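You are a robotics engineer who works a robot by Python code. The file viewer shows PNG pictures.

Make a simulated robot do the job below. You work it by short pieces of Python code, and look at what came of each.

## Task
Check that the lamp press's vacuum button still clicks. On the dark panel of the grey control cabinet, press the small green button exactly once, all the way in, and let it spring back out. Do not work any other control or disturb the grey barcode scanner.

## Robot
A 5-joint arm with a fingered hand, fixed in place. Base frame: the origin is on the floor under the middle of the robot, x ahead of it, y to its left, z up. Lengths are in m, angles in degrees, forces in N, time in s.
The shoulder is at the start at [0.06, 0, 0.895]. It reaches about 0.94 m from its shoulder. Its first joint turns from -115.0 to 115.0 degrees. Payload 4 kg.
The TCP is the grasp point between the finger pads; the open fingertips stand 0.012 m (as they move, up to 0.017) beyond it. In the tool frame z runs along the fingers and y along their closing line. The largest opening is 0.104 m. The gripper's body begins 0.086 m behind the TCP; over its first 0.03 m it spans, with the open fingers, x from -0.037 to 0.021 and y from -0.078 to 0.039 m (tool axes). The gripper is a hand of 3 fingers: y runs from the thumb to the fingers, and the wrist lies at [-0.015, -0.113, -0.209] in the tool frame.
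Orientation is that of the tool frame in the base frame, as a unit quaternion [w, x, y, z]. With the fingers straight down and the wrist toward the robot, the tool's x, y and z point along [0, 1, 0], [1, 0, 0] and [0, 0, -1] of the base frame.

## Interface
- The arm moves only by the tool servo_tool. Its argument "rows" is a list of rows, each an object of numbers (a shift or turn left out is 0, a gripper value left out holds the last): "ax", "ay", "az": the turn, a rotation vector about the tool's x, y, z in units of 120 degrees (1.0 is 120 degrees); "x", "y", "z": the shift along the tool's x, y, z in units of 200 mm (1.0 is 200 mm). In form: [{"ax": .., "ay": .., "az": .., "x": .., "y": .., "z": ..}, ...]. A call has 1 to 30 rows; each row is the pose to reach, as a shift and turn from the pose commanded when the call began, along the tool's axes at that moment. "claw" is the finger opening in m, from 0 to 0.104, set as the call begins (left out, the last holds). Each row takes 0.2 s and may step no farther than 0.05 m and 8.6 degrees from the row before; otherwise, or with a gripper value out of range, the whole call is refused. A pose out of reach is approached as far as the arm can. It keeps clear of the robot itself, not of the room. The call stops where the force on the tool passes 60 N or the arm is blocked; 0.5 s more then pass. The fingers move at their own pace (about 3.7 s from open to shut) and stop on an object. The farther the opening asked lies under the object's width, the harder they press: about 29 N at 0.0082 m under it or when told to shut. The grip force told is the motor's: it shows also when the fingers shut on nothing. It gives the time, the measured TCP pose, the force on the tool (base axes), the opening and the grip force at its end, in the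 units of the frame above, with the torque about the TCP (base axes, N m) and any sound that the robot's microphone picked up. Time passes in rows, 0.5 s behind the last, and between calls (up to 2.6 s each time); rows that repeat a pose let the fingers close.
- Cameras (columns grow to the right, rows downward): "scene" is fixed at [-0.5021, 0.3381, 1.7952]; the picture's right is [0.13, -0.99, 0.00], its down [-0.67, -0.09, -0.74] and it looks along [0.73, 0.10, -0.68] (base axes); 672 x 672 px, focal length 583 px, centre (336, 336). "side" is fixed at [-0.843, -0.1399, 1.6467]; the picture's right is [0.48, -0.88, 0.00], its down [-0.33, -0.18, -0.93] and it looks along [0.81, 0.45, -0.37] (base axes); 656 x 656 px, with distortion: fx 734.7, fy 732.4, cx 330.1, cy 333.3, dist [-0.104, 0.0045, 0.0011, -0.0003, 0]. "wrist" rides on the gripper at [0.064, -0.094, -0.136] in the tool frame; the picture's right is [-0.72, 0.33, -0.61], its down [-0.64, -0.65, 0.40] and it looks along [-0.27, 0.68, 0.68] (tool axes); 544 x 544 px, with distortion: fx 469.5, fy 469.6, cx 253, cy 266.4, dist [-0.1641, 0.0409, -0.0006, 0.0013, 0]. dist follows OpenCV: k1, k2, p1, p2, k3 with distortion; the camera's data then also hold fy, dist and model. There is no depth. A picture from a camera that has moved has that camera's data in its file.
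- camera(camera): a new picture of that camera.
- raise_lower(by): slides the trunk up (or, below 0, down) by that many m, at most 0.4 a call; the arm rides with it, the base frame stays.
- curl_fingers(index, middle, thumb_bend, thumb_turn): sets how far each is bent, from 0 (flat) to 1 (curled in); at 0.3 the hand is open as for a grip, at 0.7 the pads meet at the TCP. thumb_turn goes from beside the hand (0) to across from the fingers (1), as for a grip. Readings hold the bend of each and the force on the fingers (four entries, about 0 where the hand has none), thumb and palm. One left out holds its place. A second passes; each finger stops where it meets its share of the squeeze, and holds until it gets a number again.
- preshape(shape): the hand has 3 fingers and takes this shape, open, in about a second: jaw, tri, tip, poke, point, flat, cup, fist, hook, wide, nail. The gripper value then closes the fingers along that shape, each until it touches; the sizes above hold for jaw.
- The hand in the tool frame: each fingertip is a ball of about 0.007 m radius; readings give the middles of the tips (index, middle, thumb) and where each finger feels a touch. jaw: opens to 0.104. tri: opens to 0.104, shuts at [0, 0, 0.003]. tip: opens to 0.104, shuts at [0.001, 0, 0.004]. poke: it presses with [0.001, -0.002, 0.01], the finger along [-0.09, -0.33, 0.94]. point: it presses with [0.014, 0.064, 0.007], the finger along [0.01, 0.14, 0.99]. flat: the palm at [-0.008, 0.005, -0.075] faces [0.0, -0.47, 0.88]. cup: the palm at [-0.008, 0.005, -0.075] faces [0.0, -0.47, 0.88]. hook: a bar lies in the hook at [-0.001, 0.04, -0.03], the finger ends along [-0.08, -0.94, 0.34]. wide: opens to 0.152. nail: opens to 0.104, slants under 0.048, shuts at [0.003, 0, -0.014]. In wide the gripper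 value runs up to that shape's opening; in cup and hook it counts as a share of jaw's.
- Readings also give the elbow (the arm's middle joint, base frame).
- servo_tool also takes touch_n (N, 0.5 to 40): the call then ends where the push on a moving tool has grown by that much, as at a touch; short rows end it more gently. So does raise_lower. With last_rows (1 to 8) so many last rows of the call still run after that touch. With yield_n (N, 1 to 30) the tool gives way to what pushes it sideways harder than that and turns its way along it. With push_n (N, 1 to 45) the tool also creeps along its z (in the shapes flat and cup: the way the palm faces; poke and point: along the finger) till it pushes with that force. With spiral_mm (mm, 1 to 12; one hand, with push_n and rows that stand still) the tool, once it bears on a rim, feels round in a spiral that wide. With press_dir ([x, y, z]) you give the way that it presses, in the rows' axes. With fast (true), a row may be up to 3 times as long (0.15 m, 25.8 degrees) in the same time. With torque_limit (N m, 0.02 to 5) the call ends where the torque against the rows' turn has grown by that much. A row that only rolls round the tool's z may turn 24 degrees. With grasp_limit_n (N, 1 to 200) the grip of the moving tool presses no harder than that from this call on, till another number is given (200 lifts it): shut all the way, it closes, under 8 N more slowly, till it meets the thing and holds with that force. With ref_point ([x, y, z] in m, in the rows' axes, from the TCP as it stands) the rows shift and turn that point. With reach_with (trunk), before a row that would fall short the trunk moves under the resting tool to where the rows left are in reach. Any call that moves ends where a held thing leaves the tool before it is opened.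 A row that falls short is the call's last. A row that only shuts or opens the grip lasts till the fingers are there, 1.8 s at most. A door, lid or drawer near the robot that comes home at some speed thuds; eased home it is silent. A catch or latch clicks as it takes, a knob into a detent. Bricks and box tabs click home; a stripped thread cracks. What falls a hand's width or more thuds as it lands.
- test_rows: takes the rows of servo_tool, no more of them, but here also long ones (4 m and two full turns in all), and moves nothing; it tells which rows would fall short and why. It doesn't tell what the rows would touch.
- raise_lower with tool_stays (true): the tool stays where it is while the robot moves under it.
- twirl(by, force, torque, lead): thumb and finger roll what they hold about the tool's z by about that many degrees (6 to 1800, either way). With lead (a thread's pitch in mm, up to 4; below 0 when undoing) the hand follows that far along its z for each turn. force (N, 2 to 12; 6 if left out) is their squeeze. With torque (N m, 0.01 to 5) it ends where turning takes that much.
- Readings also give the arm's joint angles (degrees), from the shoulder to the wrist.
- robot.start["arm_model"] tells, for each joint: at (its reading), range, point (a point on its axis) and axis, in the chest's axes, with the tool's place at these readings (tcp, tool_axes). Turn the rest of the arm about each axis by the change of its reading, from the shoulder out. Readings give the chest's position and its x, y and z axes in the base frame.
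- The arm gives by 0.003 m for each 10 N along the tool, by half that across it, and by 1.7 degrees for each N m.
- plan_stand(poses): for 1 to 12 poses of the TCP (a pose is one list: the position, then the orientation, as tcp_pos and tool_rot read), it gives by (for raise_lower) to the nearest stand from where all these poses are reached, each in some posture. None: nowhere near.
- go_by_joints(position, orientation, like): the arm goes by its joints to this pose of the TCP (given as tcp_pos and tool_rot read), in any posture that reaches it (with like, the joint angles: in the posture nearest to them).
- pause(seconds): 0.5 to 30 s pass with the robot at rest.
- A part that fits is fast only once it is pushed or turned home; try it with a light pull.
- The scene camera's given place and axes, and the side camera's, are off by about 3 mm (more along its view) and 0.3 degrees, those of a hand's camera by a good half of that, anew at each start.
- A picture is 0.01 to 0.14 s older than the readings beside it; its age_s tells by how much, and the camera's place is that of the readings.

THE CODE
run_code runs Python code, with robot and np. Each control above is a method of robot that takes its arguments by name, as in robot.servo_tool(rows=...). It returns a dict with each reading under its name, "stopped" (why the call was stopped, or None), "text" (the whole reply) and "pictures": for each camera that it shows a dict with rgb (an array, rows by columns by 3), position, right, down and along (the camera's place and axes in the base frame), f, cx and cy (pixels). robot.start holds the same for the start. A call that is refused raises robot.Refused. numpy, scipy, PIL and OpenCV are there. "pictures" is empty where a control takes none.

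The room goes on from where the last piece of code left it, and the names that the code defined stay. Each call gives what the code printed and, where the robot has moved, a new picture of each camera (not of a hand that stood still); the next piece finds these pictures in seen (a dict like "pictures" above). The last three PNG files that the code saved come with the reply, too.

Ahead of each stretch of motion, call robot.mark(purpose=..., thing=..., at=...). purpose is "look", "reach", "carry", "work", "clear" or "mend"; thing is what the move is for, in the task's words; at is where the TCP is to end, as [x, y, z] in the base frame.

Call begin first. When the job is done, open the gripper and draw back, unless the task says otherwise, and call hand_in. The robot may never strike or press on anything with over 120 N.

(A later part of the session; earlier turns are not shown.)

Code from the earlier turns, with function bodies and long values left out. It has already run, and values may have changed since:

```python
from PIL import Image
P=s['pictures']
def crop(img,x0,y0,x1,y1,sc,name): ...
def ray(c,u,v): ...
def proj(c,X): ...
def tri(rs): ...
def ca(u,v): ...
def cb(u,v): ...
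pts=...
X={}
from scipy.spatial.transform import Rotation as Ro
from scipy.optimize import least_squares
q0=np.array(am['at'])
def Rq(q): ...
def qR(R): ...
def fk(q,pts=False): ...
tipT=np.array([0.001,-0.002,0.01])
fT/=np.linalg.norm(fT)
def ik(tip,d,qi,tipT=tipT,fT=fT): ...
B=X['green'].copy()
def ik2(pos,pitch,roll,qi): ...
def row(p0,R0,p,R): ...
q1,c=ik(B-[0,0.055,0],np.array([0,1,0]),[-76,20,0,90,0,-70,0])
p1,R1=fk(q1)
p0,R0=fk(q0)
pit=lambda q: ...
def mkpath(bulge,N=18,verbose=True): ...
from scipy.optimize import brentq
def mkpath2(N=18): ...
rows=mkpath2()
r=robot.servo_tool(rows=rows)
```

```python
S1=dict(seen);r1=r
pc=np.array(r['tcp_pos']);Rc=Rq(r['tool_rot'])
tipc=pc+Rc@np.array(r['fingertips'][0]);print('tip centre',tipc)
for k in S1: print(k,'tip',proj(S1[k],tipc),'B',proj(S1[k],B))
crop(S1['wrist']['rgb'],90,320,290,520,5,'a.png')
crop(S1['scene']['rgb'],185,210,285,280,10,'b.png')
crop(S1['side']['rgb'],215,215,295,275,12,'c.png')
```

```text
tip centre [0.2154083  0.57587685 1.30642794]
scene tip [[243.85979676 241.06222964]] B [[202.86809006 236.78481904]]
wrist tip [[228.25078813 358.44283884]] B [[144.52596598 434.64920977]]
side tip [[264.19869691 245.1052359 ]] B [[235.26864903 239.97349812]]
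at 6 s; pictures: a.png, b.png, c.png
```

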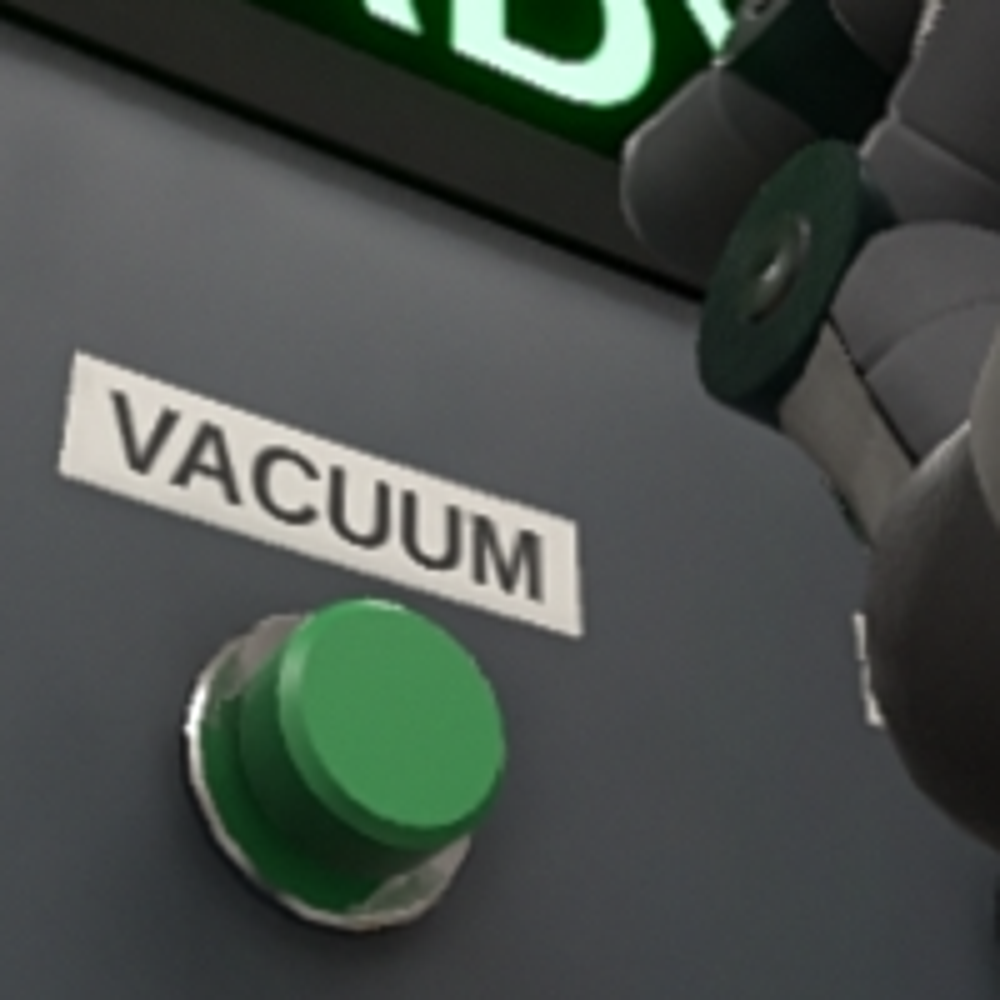

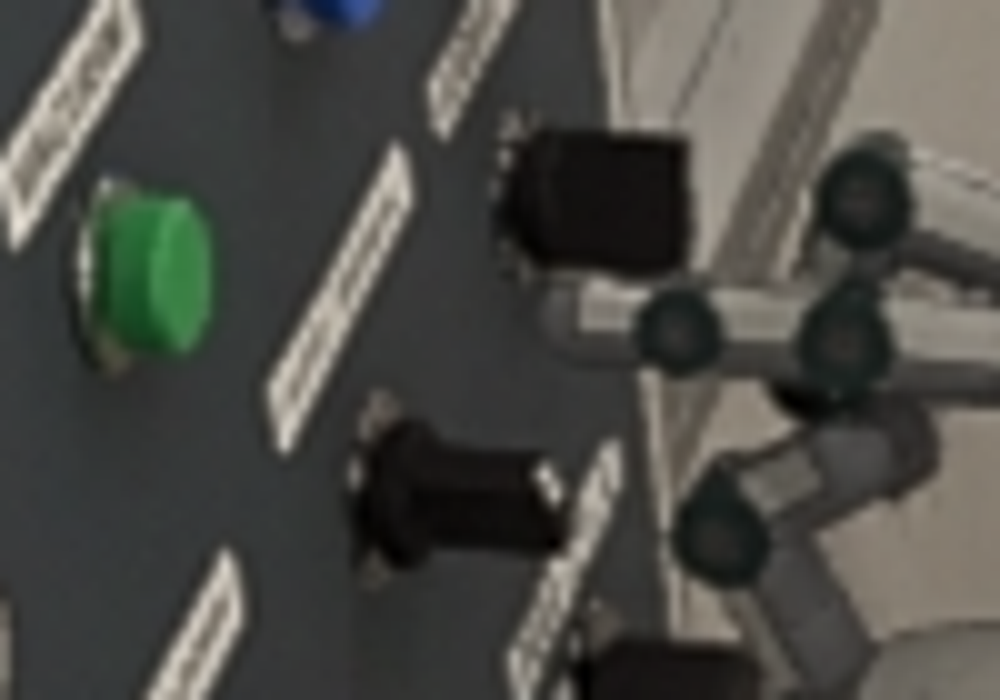

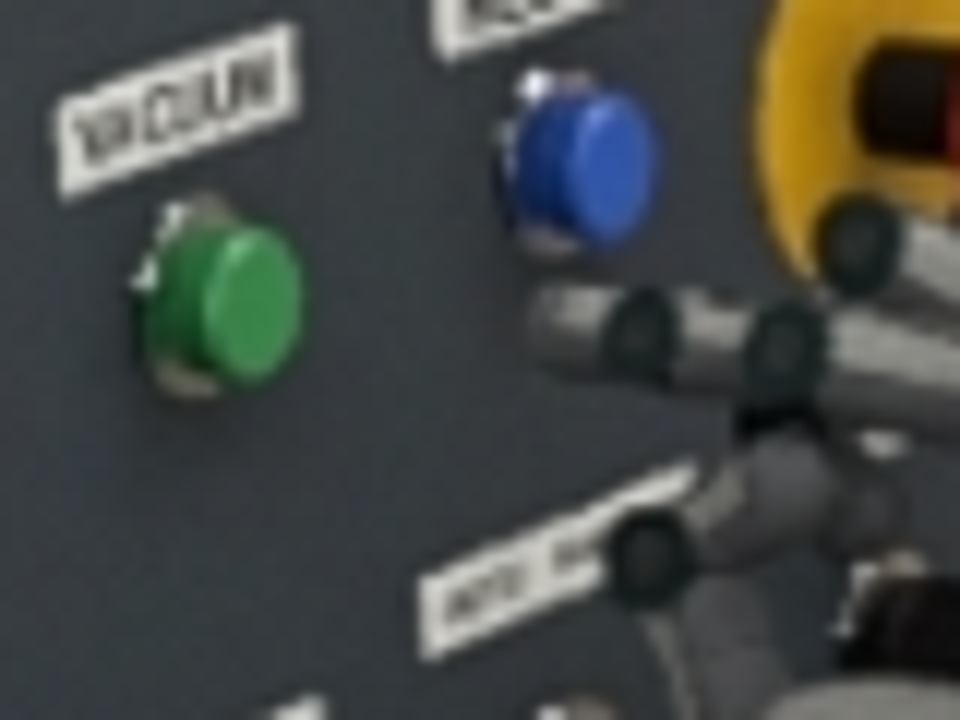

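```python
cw=lambda u,v:(90+u/5-.5,320+v/5-.5)
obs={k:{'scene':v[0],'side':v[1]} for k,v in pts.items() if not k.startswith('panel')}
obs['green']={'scene':(180+467/20-.5,220+352/20-.5),'side':(215+427/20-.5,220+410/20-.5),'wrist':cw(402,716)}
obs['vacTL']['wrist']=cw(76,349);obs['vacTR']['wrist']=cw(577,522);obs['vacBL']['wrist']=cw(58,473);obs['vacBR']['wrist']=cw(584,638)
obs['blue']['wrist']=(323,507);obs['stop']['wrist']=(465,522)
tipobs={'scene':(242.8,241.6),'side':(261.8,241.8),'wrist':(231.5,358)}
print('plain',tri([ray(S1[c],*obs['green'][c]) for c in obs['green']]))
cams=['scene','side','wrist'];names=list(obs)
def adj(c,x):
    c=dict(c);R=Ro.from_rotvec(x[3:]).as_matrix();c['position']=c['position']+x[:3]
    for k in('right','down','along'):c[k]=R@c[k]
    return c
def f(x):
    res=[];C={}
    for i,c in enumerate(cams):
        y=x[6*i:6*i+6];C[c]=adj(S1[c],y);k=0.6 if c=='wrist' else 1
        res+=list(y[:3]/(0.003*k))+list(y[3:]/np.radians(0.3*k))
        res+=list((proj(C[c],tipc)[0]-tipobs[c])/(2 if c=='wrist' else 0.7))
    for j,n in enumerate(names):
        Xj=x[19+3*j:22+3*j]
        for c,uv in obs[n].items(): res+=list((proj(C[c],Xj)[0]-uv)/(2 if (c=='wrist' and n in('blue','stop')) else 0.5))
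        if n[-2:] in('TL','TR','BL','BR'): res.append((Xj[1]-x[18])/0.001)
    return np.array(res)
x0=np.r_[np.zeros(18),0.652,np.concatenate([X[n] for n in names])]
o=least_squares(f,x0,x_scale=0.01)
cov=np.linalg.inv(o.jac.T@o.jac)
print(o.cost,o.x[:19].round(4))
XX={n:o.x[19+3*j:22+3*j] for j,n in enumerate(names)}
for j,n in enumerate(names):print(n,XX[n].round(4),np.sqrt(np.diag(cov))[19+3*j:22+3*j].round(4))
```

```text
plain (array([0.23070601, 0.6462593 , 1.30098016]), [np.float64(0.003081091776281424), np.float64(0.0035186794363782836), np.float64(0.0024995842335669657)])
3.8077329233212125 [ 1.000e-04 -9.000e-04 -4.000e-04 -6.000e-04 -1.600e-03 -8.000e-04
  7.000e-04 -6.000e-04 -2.000e-04 -4.000e-04  4.400e-03 -2.900e-03
 -1.100e-03  4.000e-04 -6.000e-04 -1.000e-03 -1.000e-03 -1.000e-04
  6.562e-01]
green [0.2304 0.6435 1.299 ] [0.0009 0.001  0.0007]
white [0.128  0.642  1.3012] [0.0025 0.0017 0.0016]
blue [0.3321 0.645  1.2978] [0.0018 0.0013 0.001 ]
grey [0.2292 0.6431 1.1903] [0.003  0.0019 0.002 ]
stop [0.4315 0.6156 1.2886] [0.0024 0.0014 0.0011]
yellow [0.4313 0.6573 1.288 ] [0.0041 0.0021 0.002 ]
vacTL [0.1999 0.6565 1.3363] [0.0009 0.0009 0.0008]
vacTR [0.2601 0.6559 1.336 ] [0.001  0.0009 0.0008]
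vacBL [0.1998 0.6563 1.3216] [0.0008 0.0009 0.0008]
vacBR [0.2603 0.6558 1.3217] [0.001  0.001  0.0008]
idxTL [0.0987 0.656  1.337 ] [0.0017 0.0012 0.0013]
idxTR [0.1604 0.656  1.336 ] [0.0019 0.0012 0.0012]
idxBL [0.0997 0.6565 1.3216] [0.0017 0.0012 0.0013]
resTL [0.2988 0.6562 1.3361] [0.0023 0.0012 0.0013]
resTR [0.3602 0.6562 1.3355] [0.0025 0.0013 0.0013]
stopTL [0.4029 0.6563 1.3507] [0.0027 0.0013 0.0014]
stopTR [0.4546 0.6562 1.3495] [0.0029 0.0013 0.0014]
at 6 s; pictures: none, as the robot has not moved
```

```python
B=XX['green'].copy()
def line_rows(r,deltas):
    q=np.array(r['joint angles']);p,R=fk(q);t=p+R@tipT;d=R@fT;out=[];qq=q
    for dl in deltas:
        qq,c=ik(t+np.array(dl),d,qq);assert c<1e-8
        out.append(row(p,R,*fk(qq)))
    return out
def tip(r): return np.array(r['tcp_pos'])+Rq(r['tool_rot'])@np.array(r['fingertips'][0])
D=B-[0,0.007+0.010,0]-tip(r);print(D)
ws=[0.15,0.4,0.66,0.88,1.0]
dl=[[D[0]*(1-(1-w)**1.6),D[1]*w,D[2]*(1-(1-w)**1.6)] for w in ws]
rows=line_rows(r,dl)
t=robot.test_rows(rows=rows)['text'];print(t)
if t.startswith('every'):
    robot.mark(purpose="reach",thing="small green button",at=[float(v) for v in np.array(r['tcp_pos'])+D])
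    r=robot.servo_tool(rows=rows);print(r['text']);print(tip(r),B)
```

```text
[ 0.01499923  0.05057668 -0.00744366]
every row is in reach
fingertips at the last pose, as now bent (base frame): [[0.231, 0.627, 1.301], [0.239, 0.583, 1.276], [0.225, 0.587, 1.283]]
clock: 7.1
tcp_pos: [0.2322, 0.626, 1.2974]
tool_rot: [-0.114, 0.088, 0.57, 0.809]
force: [0.2, 0.2, 0.0]
torque: [0.0, -0.01, -0.01]
opening: 0.0002
gripper_force: 0.1
shape: poke
bend: [0.71, 0.93, 1.0, 1.0]
finger forces: [0.0, 0.0, 0.0, 0.0, 0.1, 0.0]
fingertips: [[0.002, 0.0003, 0.0027], [-0.0099, -0.0043, -0.0466], [0.0059, -0.0036, -0.0408]]
joint angles: [-72.0, 18.6, 0.0, 90.9, 0.0, -73.7, 27.8]
elbow: [0.1029, 0.1371, 1.2055]
joints allow a turn about the tool's z of: [0.0, 0.0]
trunk travel left (down, up): [-0.408, 0.582]
chest position: [0.0004, 0.0007, 0.8949]
chest axes: [[1.0, 0.0, 0.0], [0.0, 1.0, -0.0003], [0.0, 0.0003, 1.0]]
[0.23040191 0.62827844 1.29911919] [0.23040754 0.64345353 1.29898429]
at 7 s; pictures: scene, wrist, side
```

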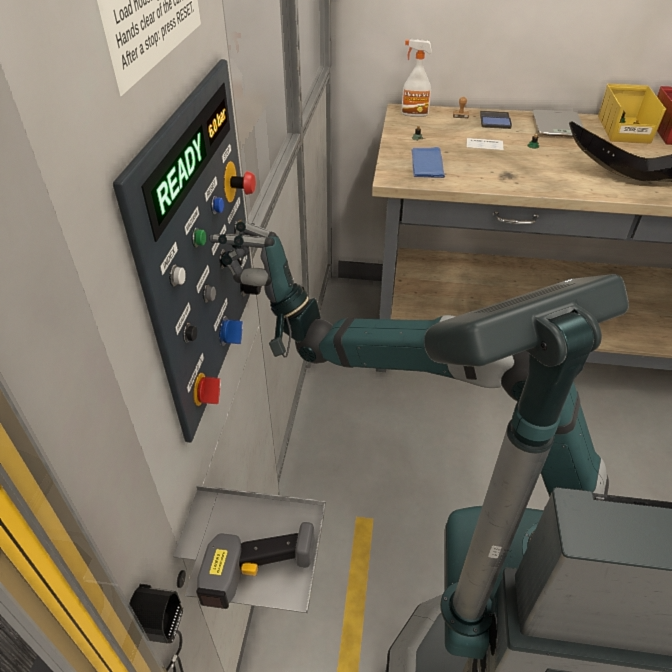

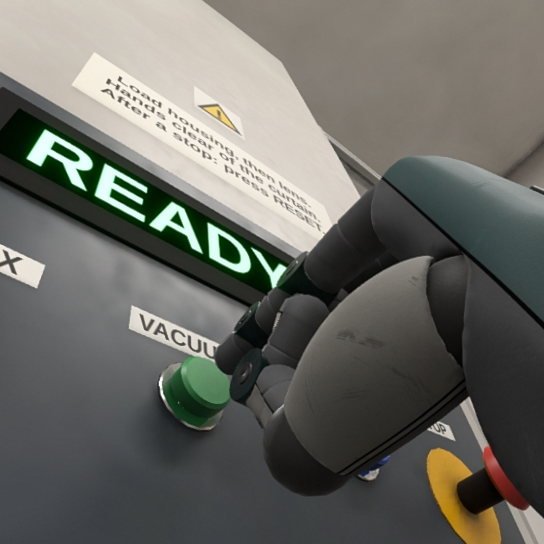

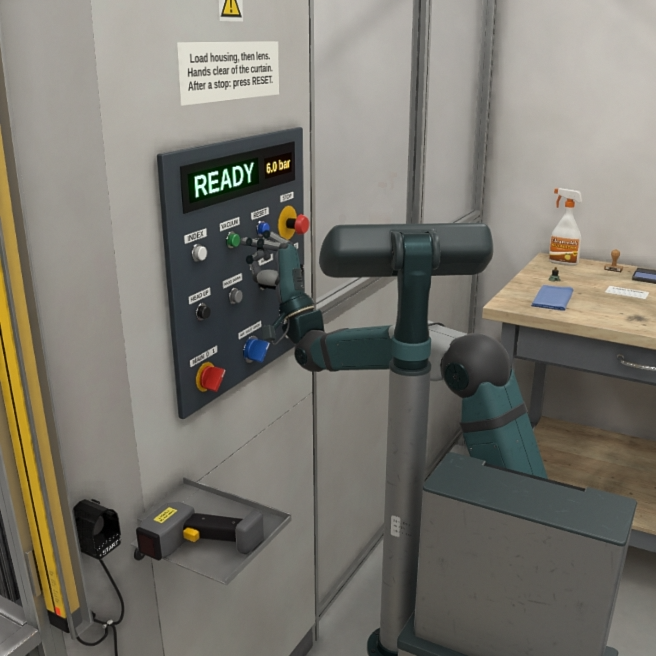

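```python
from PIL import ImageDraw
S2=dict(seen);r2=r
def over(S,c,box,sc,name,ptsl):
    x0,y0,x1,y1=box
    im=Image.fromarray(S[c]['rgb'][y0:y1,x0:x1]).resize(((x1-x0)*sc,(y1-y0)*sc),Image.BICUBIC);d=ImageDraw.Draw(im)
    i=cams.index(c);C=adj(S[c],o.x[6*i:6*i+6])
    for p,col in ptsl:
        u,v=proj(C,p)[0];u=(u+.5-x0)*sc;v=(v+.5-y0)*sc;d.ellipse([u-4,v-4,u+4,v+4],outline=col,width=2)
    im.save(name)
def show(S,r):
    pl=[(B,'red'),(tip(r),'yellow')]
    over(S,'wrist',(140,300,300,450),6,'a.png',pl);over(S,'scene',(185,210,265,280),11,'b.png',pl);over(S,'side',(215,215,285,275),12,'c.png',pl)
show(S2,r)
```

```text
at 7 s; pictures: a.png, b.png, c.png
```

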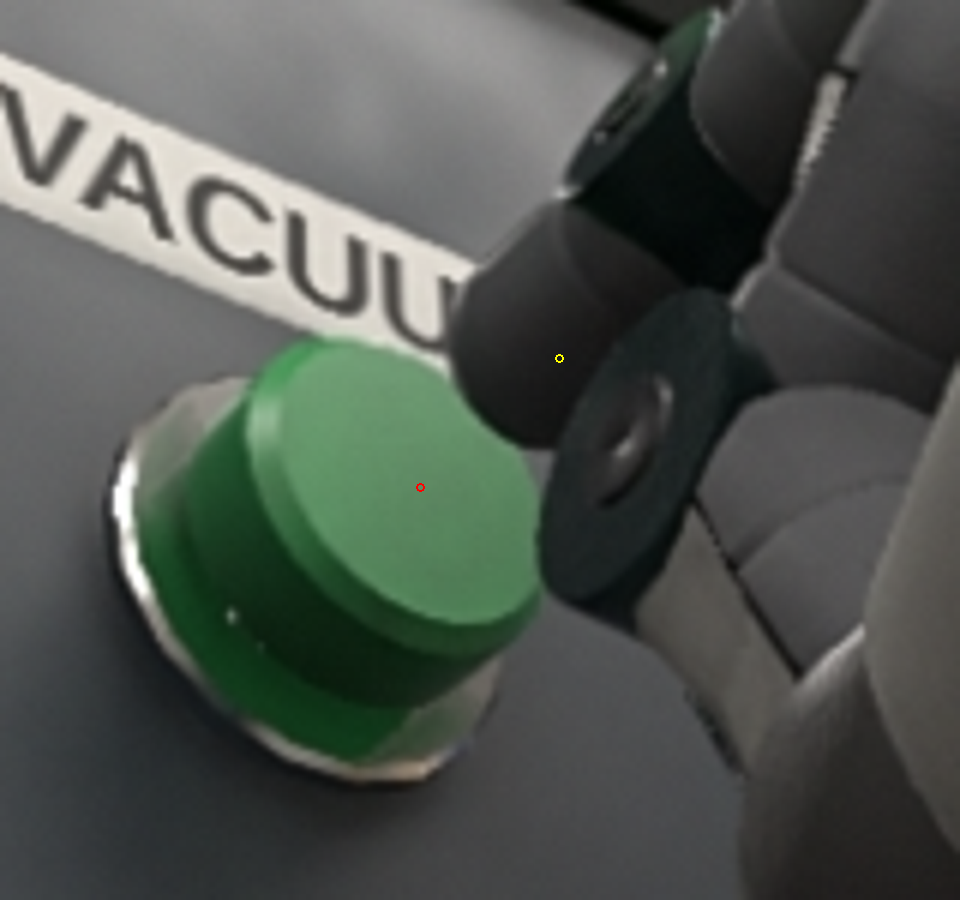

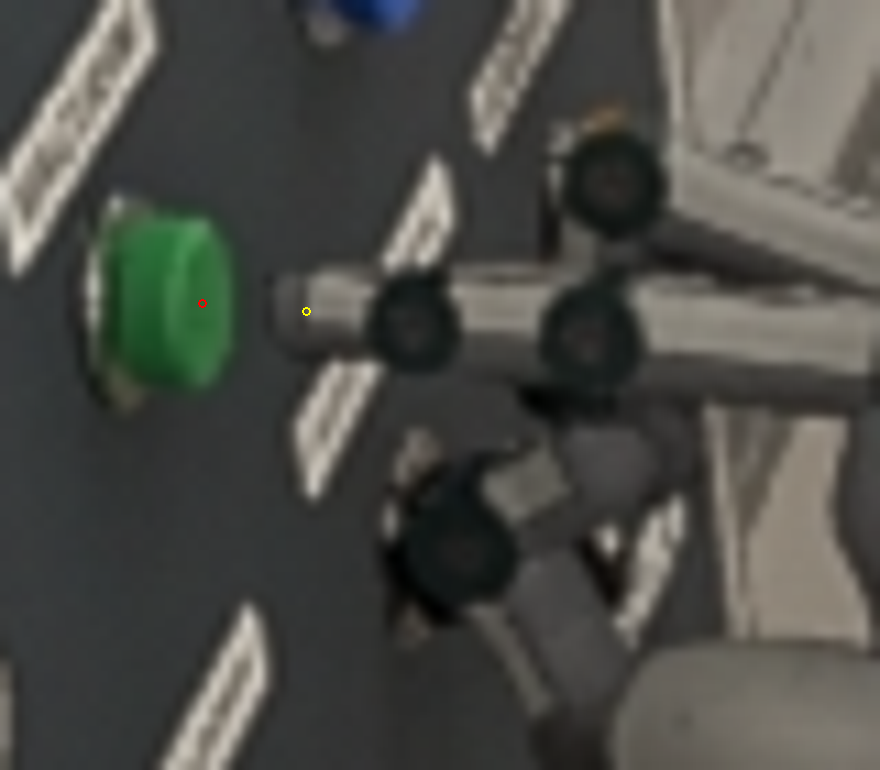

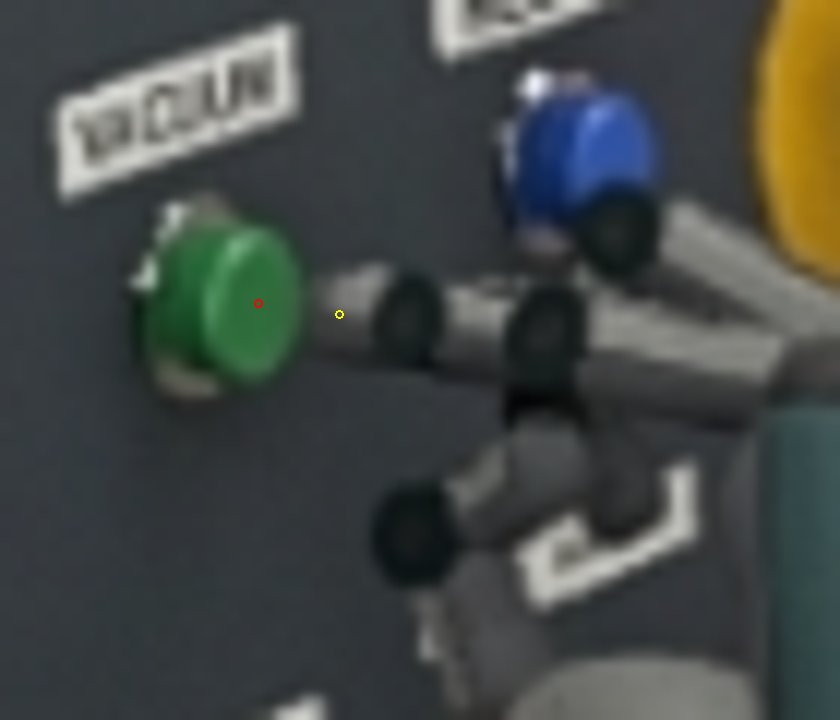

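```python
ds=[0.003,0.006]+list(np.arange(0.0075,0.0241,0.0015))
rows=line_rows(r,[[0,d,0] for d in ds])
robot.mark(purpose="work",thing="small green button",at=[float(v) for v in np.array(r['tcp_pos'])+[0,0.014,0]])
r=robot.servo_tool(rows=rows,touch_n=10);print(r['text']);print(tip(r),'depth',tip(r)[1]+0.007-B[1])
r3=r
S3={c:robot.camera(camera=c)['pictures'][c] for c in cams};show(S3,r)
```

```text
clock: 10.0
tcp_pos: [0.231, 0.6394, 1.2976]
tool_rot: [-0.116, 0.084, 0.567, 0.811]
force: [-0.5, -5.7, -2.0]
torque: [0.01, -0.04, -0.01]
opening: 0.0002
gripper_force: 0.1
shape: poke
bend: [0.71, 0.93, 1.0, 1.0]
finger forces: [5.8, 0.1, 0.0, 0.0, 0.0, 0.0]
fingertips: [[0.002, 0.0003, 0.0027], [-0.0099, -0.0043, -0.0466], [0.0055, -0.0037, -0.0409]]
touch: [[0.0011, 0.003, 0.01], -, -]
joint angles: [-72.4, 21.3, 0.0, 87.3, 0.0, -73.2, 27.6]
elbow: [0.1066, 0.1479, 1.1975]
joints allow a turn about the tool's z of: [0.0, 0.0]
trunk travel left (down, up): [-0.408, 0.582]
chest position: [0.0004, 0.0, 0.8949]
chest axes: [[1.0, 0.0001, 0.0], [-0.0001, 1.0, 0.0005], [0.0, -0.0005, 1.0]]
heard: click, thud
stopped in row 12: the force on the tool changed by as much as was asked; the commanded pose now lies on the row's line, as far along as the tool got
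[0.22917982 0.64165162 1.29933123] depth 0.005198091967592244
at 10 s; pictures: scene, wrist, side, a.png, b.png, c.png
```

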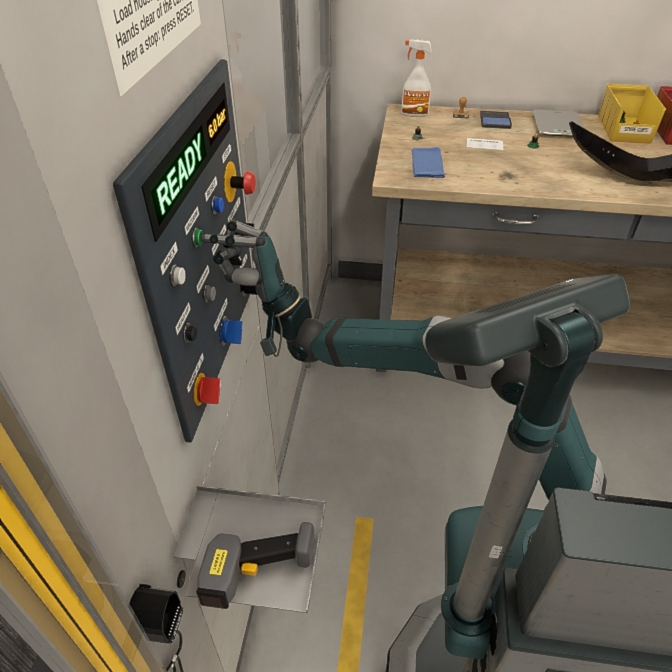

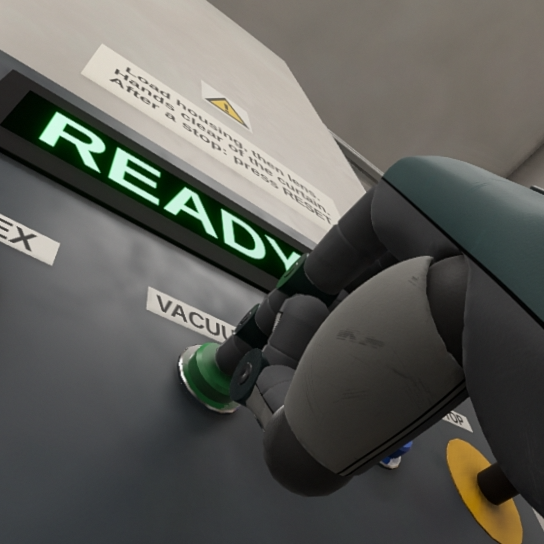

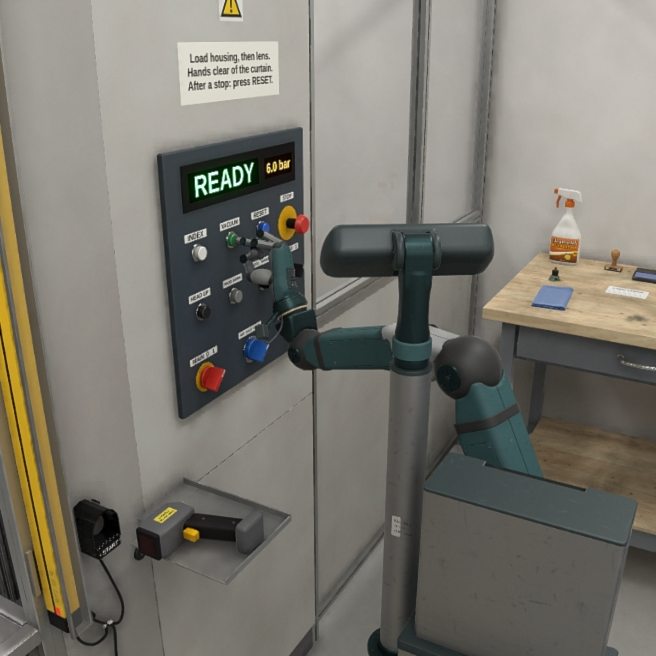

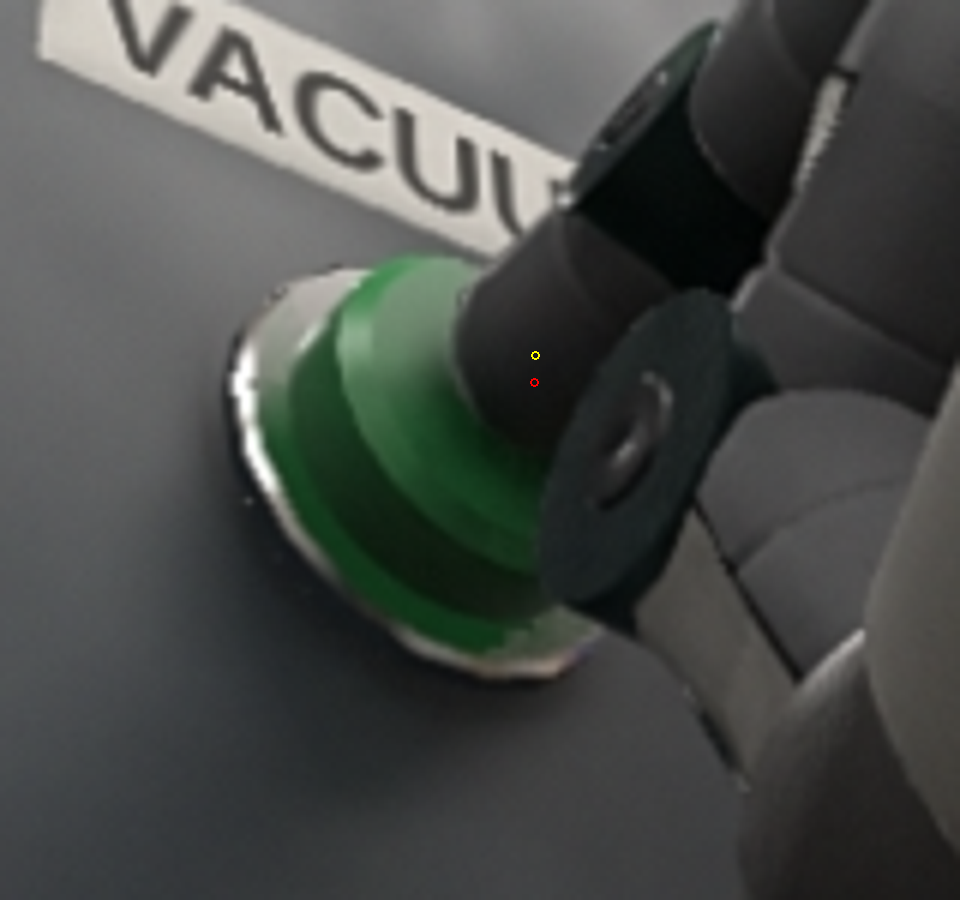

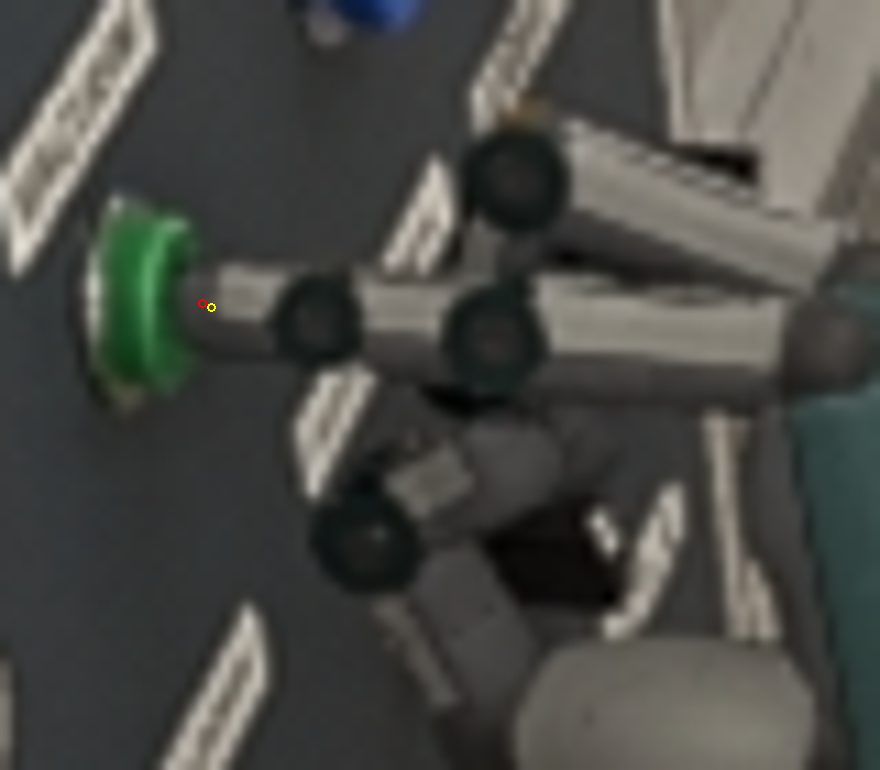

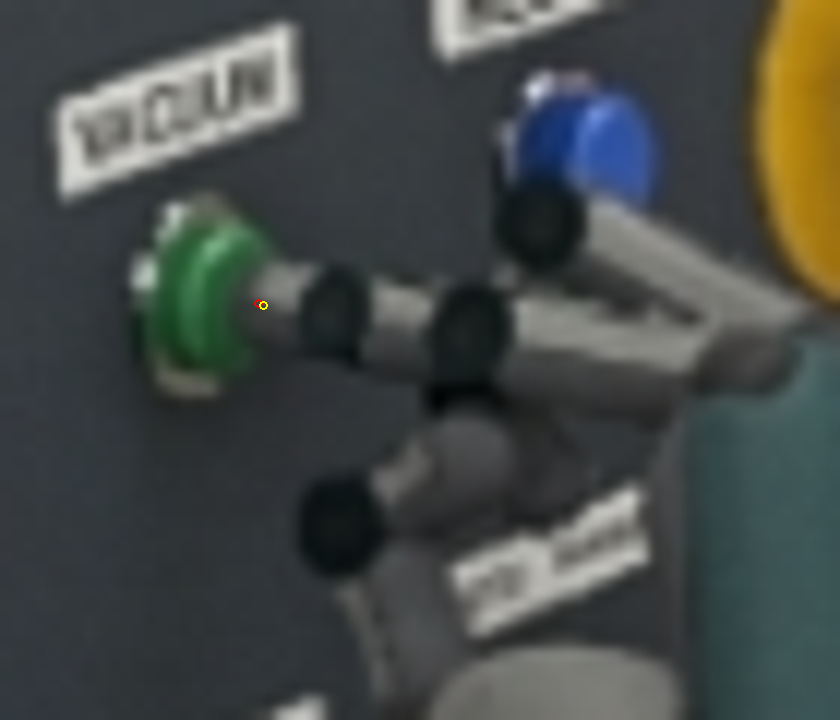

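```python
rows=line_rows(r,[[0,-d,0] for d in (0.005,0.016,0.036,0.062,0.088,0.108,0.12)])
t=robot.test_rows(rows=rows)['text'];print(t)
robot.mark(purpose="clear",thing="small green button",at=[float(v) for v in np.array(r['tcp_pos'])-[0,0.12,0]])
r=robot.servo_tool(rows=rows);print(r['text'])
if r['stopped'] is None and r['tcp_pos'][1]<0.54:
    r=robot.preshape(shape="jaw");print(r['text'])
S4={c:robot.camera(camera=c)['pictures'][c] for c in cams}
for c,box,n in(('scene',(140,140,290,420),'a.png'),('side',(170,180,330,410),'b.png')):
    x0,y0,x1,y1=box
    im=np.hstack([P[c]['rgb'][y0:y1,x0:x1],S4[c]['rgb'][y0:y1,x0:x1]])
    Image.fromarray(im).resize((im.shape[1]*4,im.shape[0]*4),Image.BICUBIC).save(n)
```

```text
every row is in reach
fingertips at the last pose, as now bent (base frame): [[0.231, 0.523, 1.301], [0.238, 0.479, 1.276], [0.224, 0.483, 1.283]]
clock: 13.5
tcp_pos: [0.2315, 0.5215, 1.2969]
tool_rot: [-0.13, 0.105, 0.565, 0.808]
force: [1.1, -0.2, -0.1]
torque: [-0.01, 0.01, 0.02]
opening: 0.0002
gripper_force: 0.1
shape: poke
bend: [0.71, 0.93, 1.0, 1.0]
finger forces: [0.0, 0.0, 0.0, 0.0, 0.1, 0.0]
fingertips: [[0.0031, -0.0003, 0.0027], [-0.0099, -0.0043, -0.0466], [0.0055, -0.0037, -0.0409]]
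joint angles: [-68.5, 2.3, 0.0, 111.8, 0.0, -77.7, 32.2]
elbow: [0.0781, 0.0503, 1.2298]
joints allow a turn about the tool's z of: [0.0, 0.0]
trunk travel left (down, up): [-0.408, 0.582]
chest position: [0.0004, 0.0007, 0.8949]
chest axes: [[1.0, 0.0, 0.0], [0.0, 1.0, -0.0004], [0.0, 0.0004, 1.0]]
clock: 14.4
tcp_pos: [0.2315, 0.5217, 1.297]
tool_rot: [-0.13, 0.105, 0.564, 0.809]
force: [0.2, 0.1, -0.2]
torque: [-0.02, -0.02, 0.02]
opening: 0.0935
gripper_force: 0.0
shape: jaw
bend: [0.33, 0.35, 0.35, 0.98]
finger forces: [0.0, 0.1, 0.0, 0.0, 0.1, 0.0]
fingertips: [[0.0058, 0.0552, 0.0037], [-0.0104, 0.0517, 0.0045], [-0.0008, -0.0559, 0.0023]]
joint angles: [-68.5, 2.4, 0.0, 111.8, 0.0, -77.7, 32.2]
elbow: [0.0787, 0.0492, 1.2335]
trunk travel left (down, up): [-0.408, 0.582]
chest position: [0.0004, 0.0006, 0.8949]
chest axes: [[1.0, 0.0, 0.0], [0.0, 1.0, -0.0002], [0.0, 0.0002, 1.0]]
at 14 s; pictures: scene, wrist, side, a.png, b.png
```

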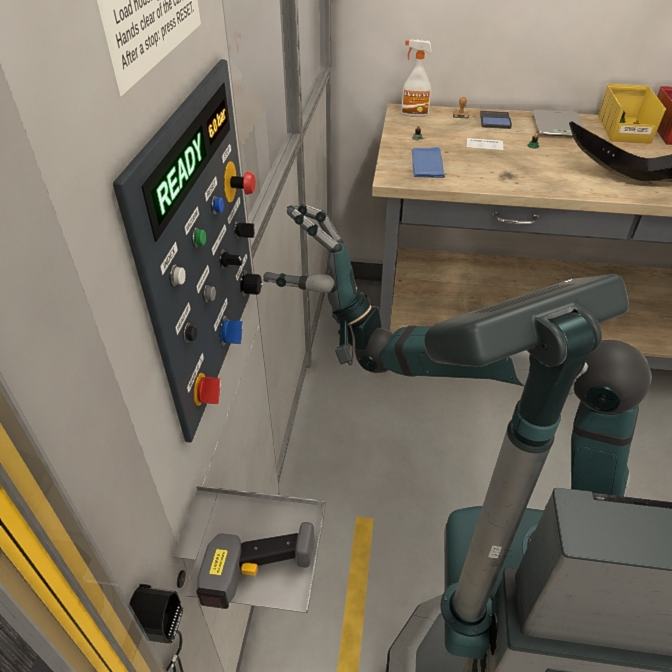

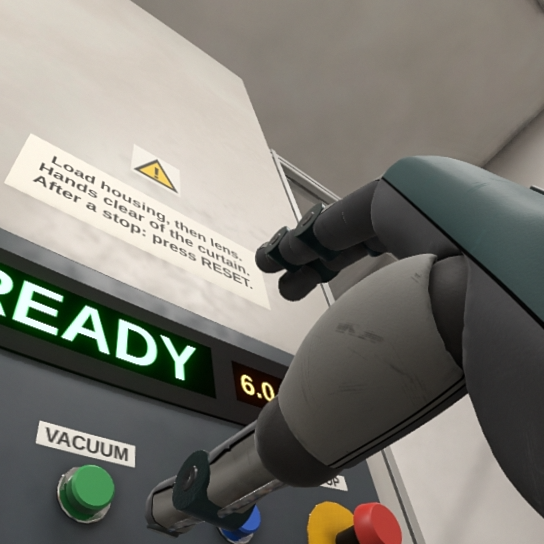

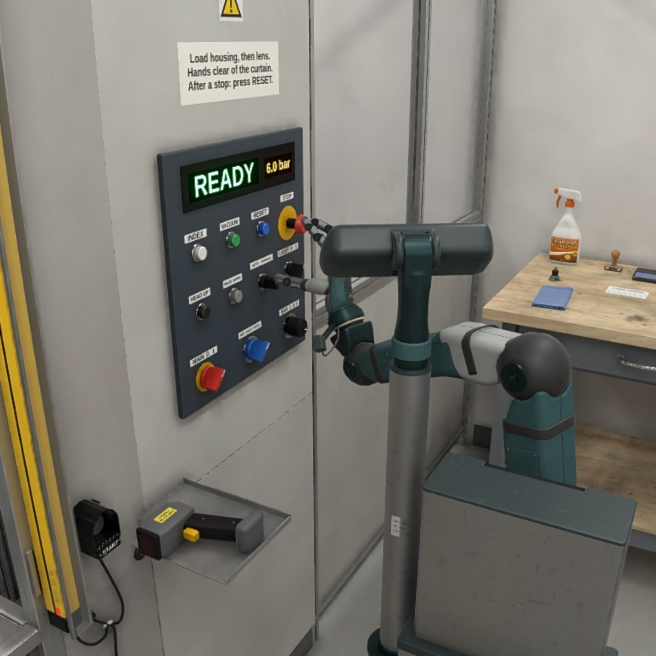

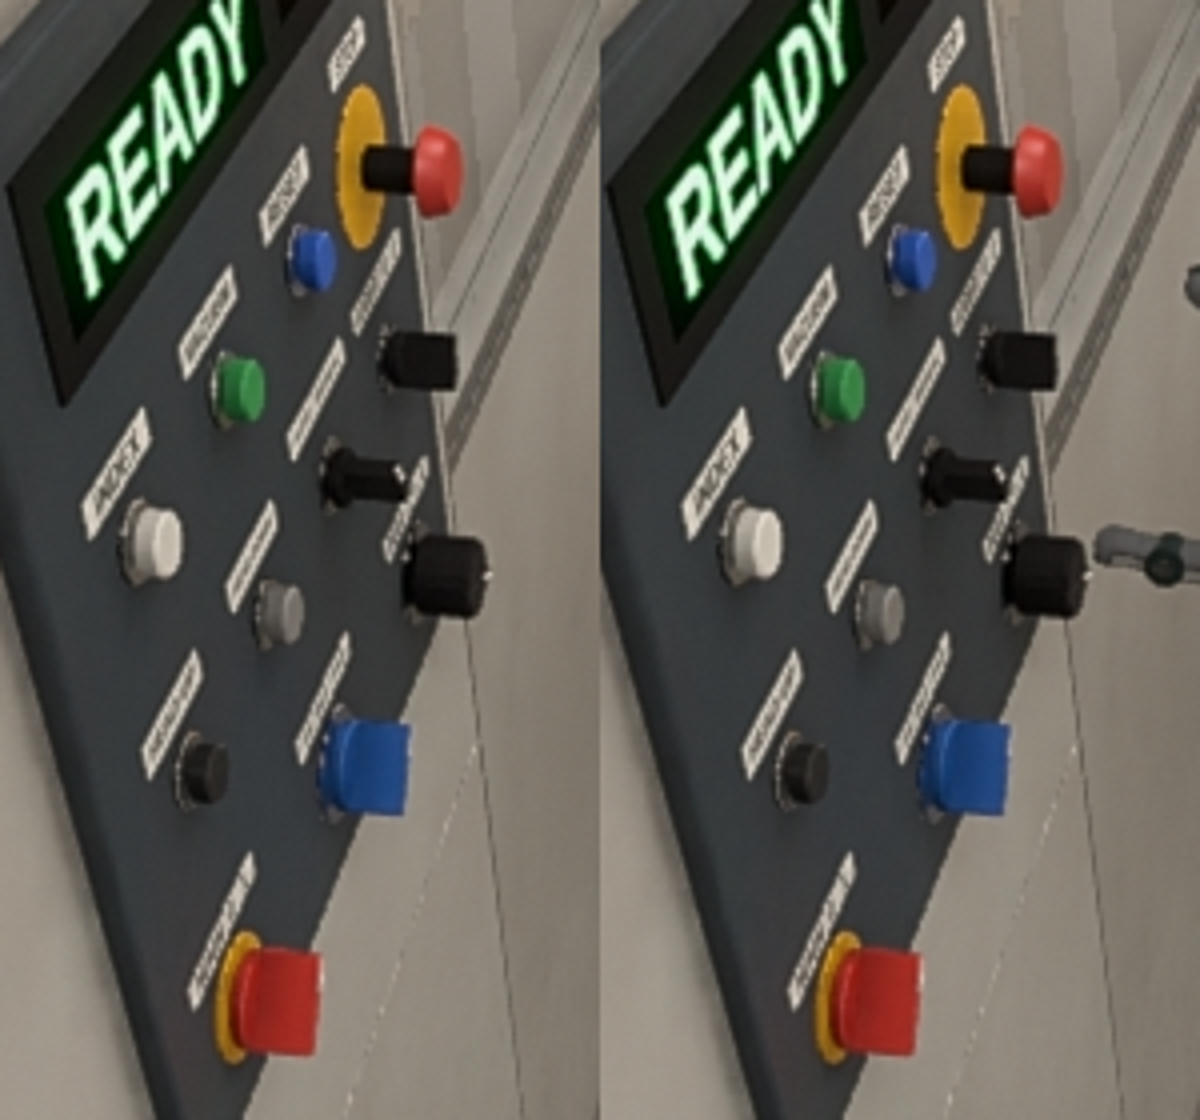

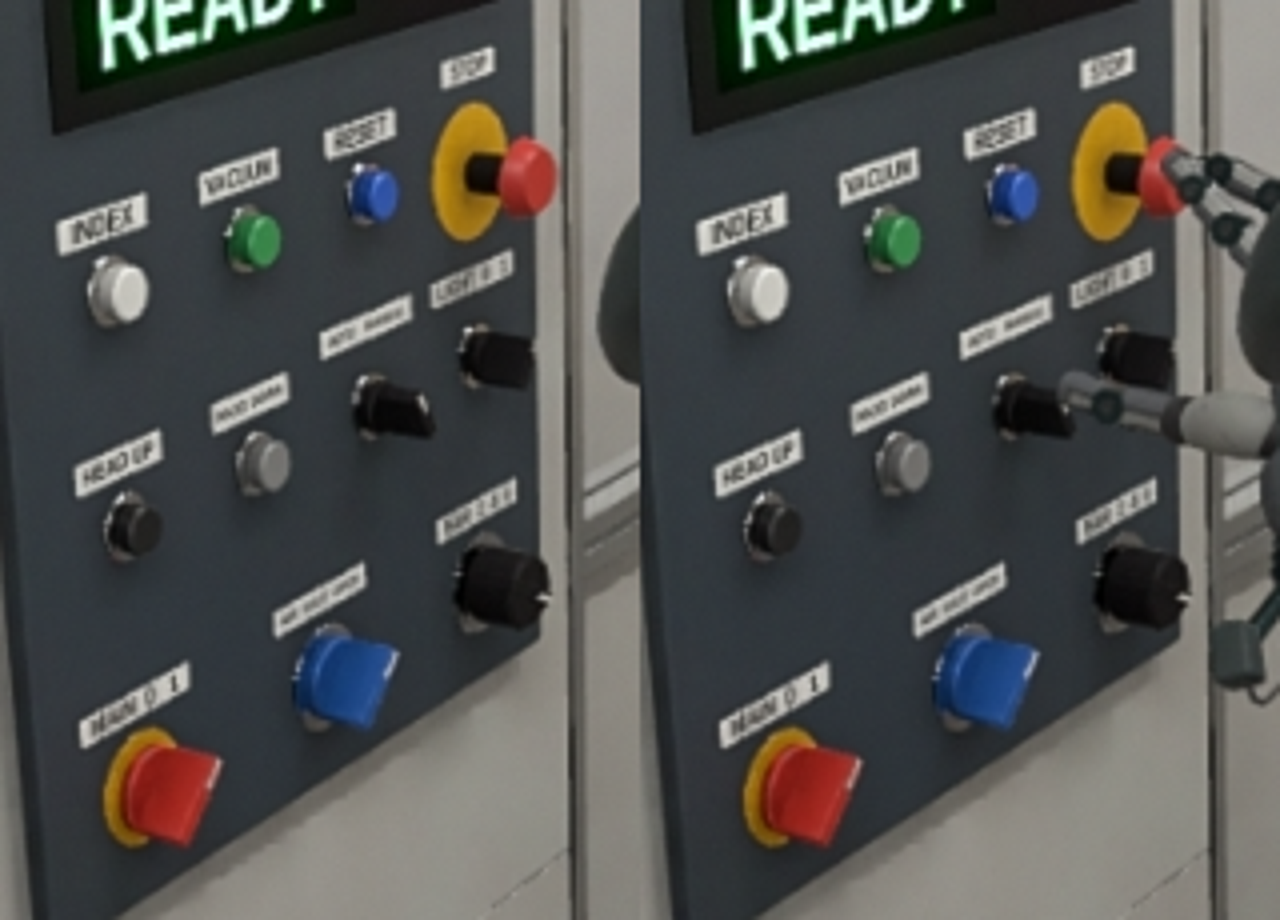

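Request:
hand_in()

```text
Handed in.
```

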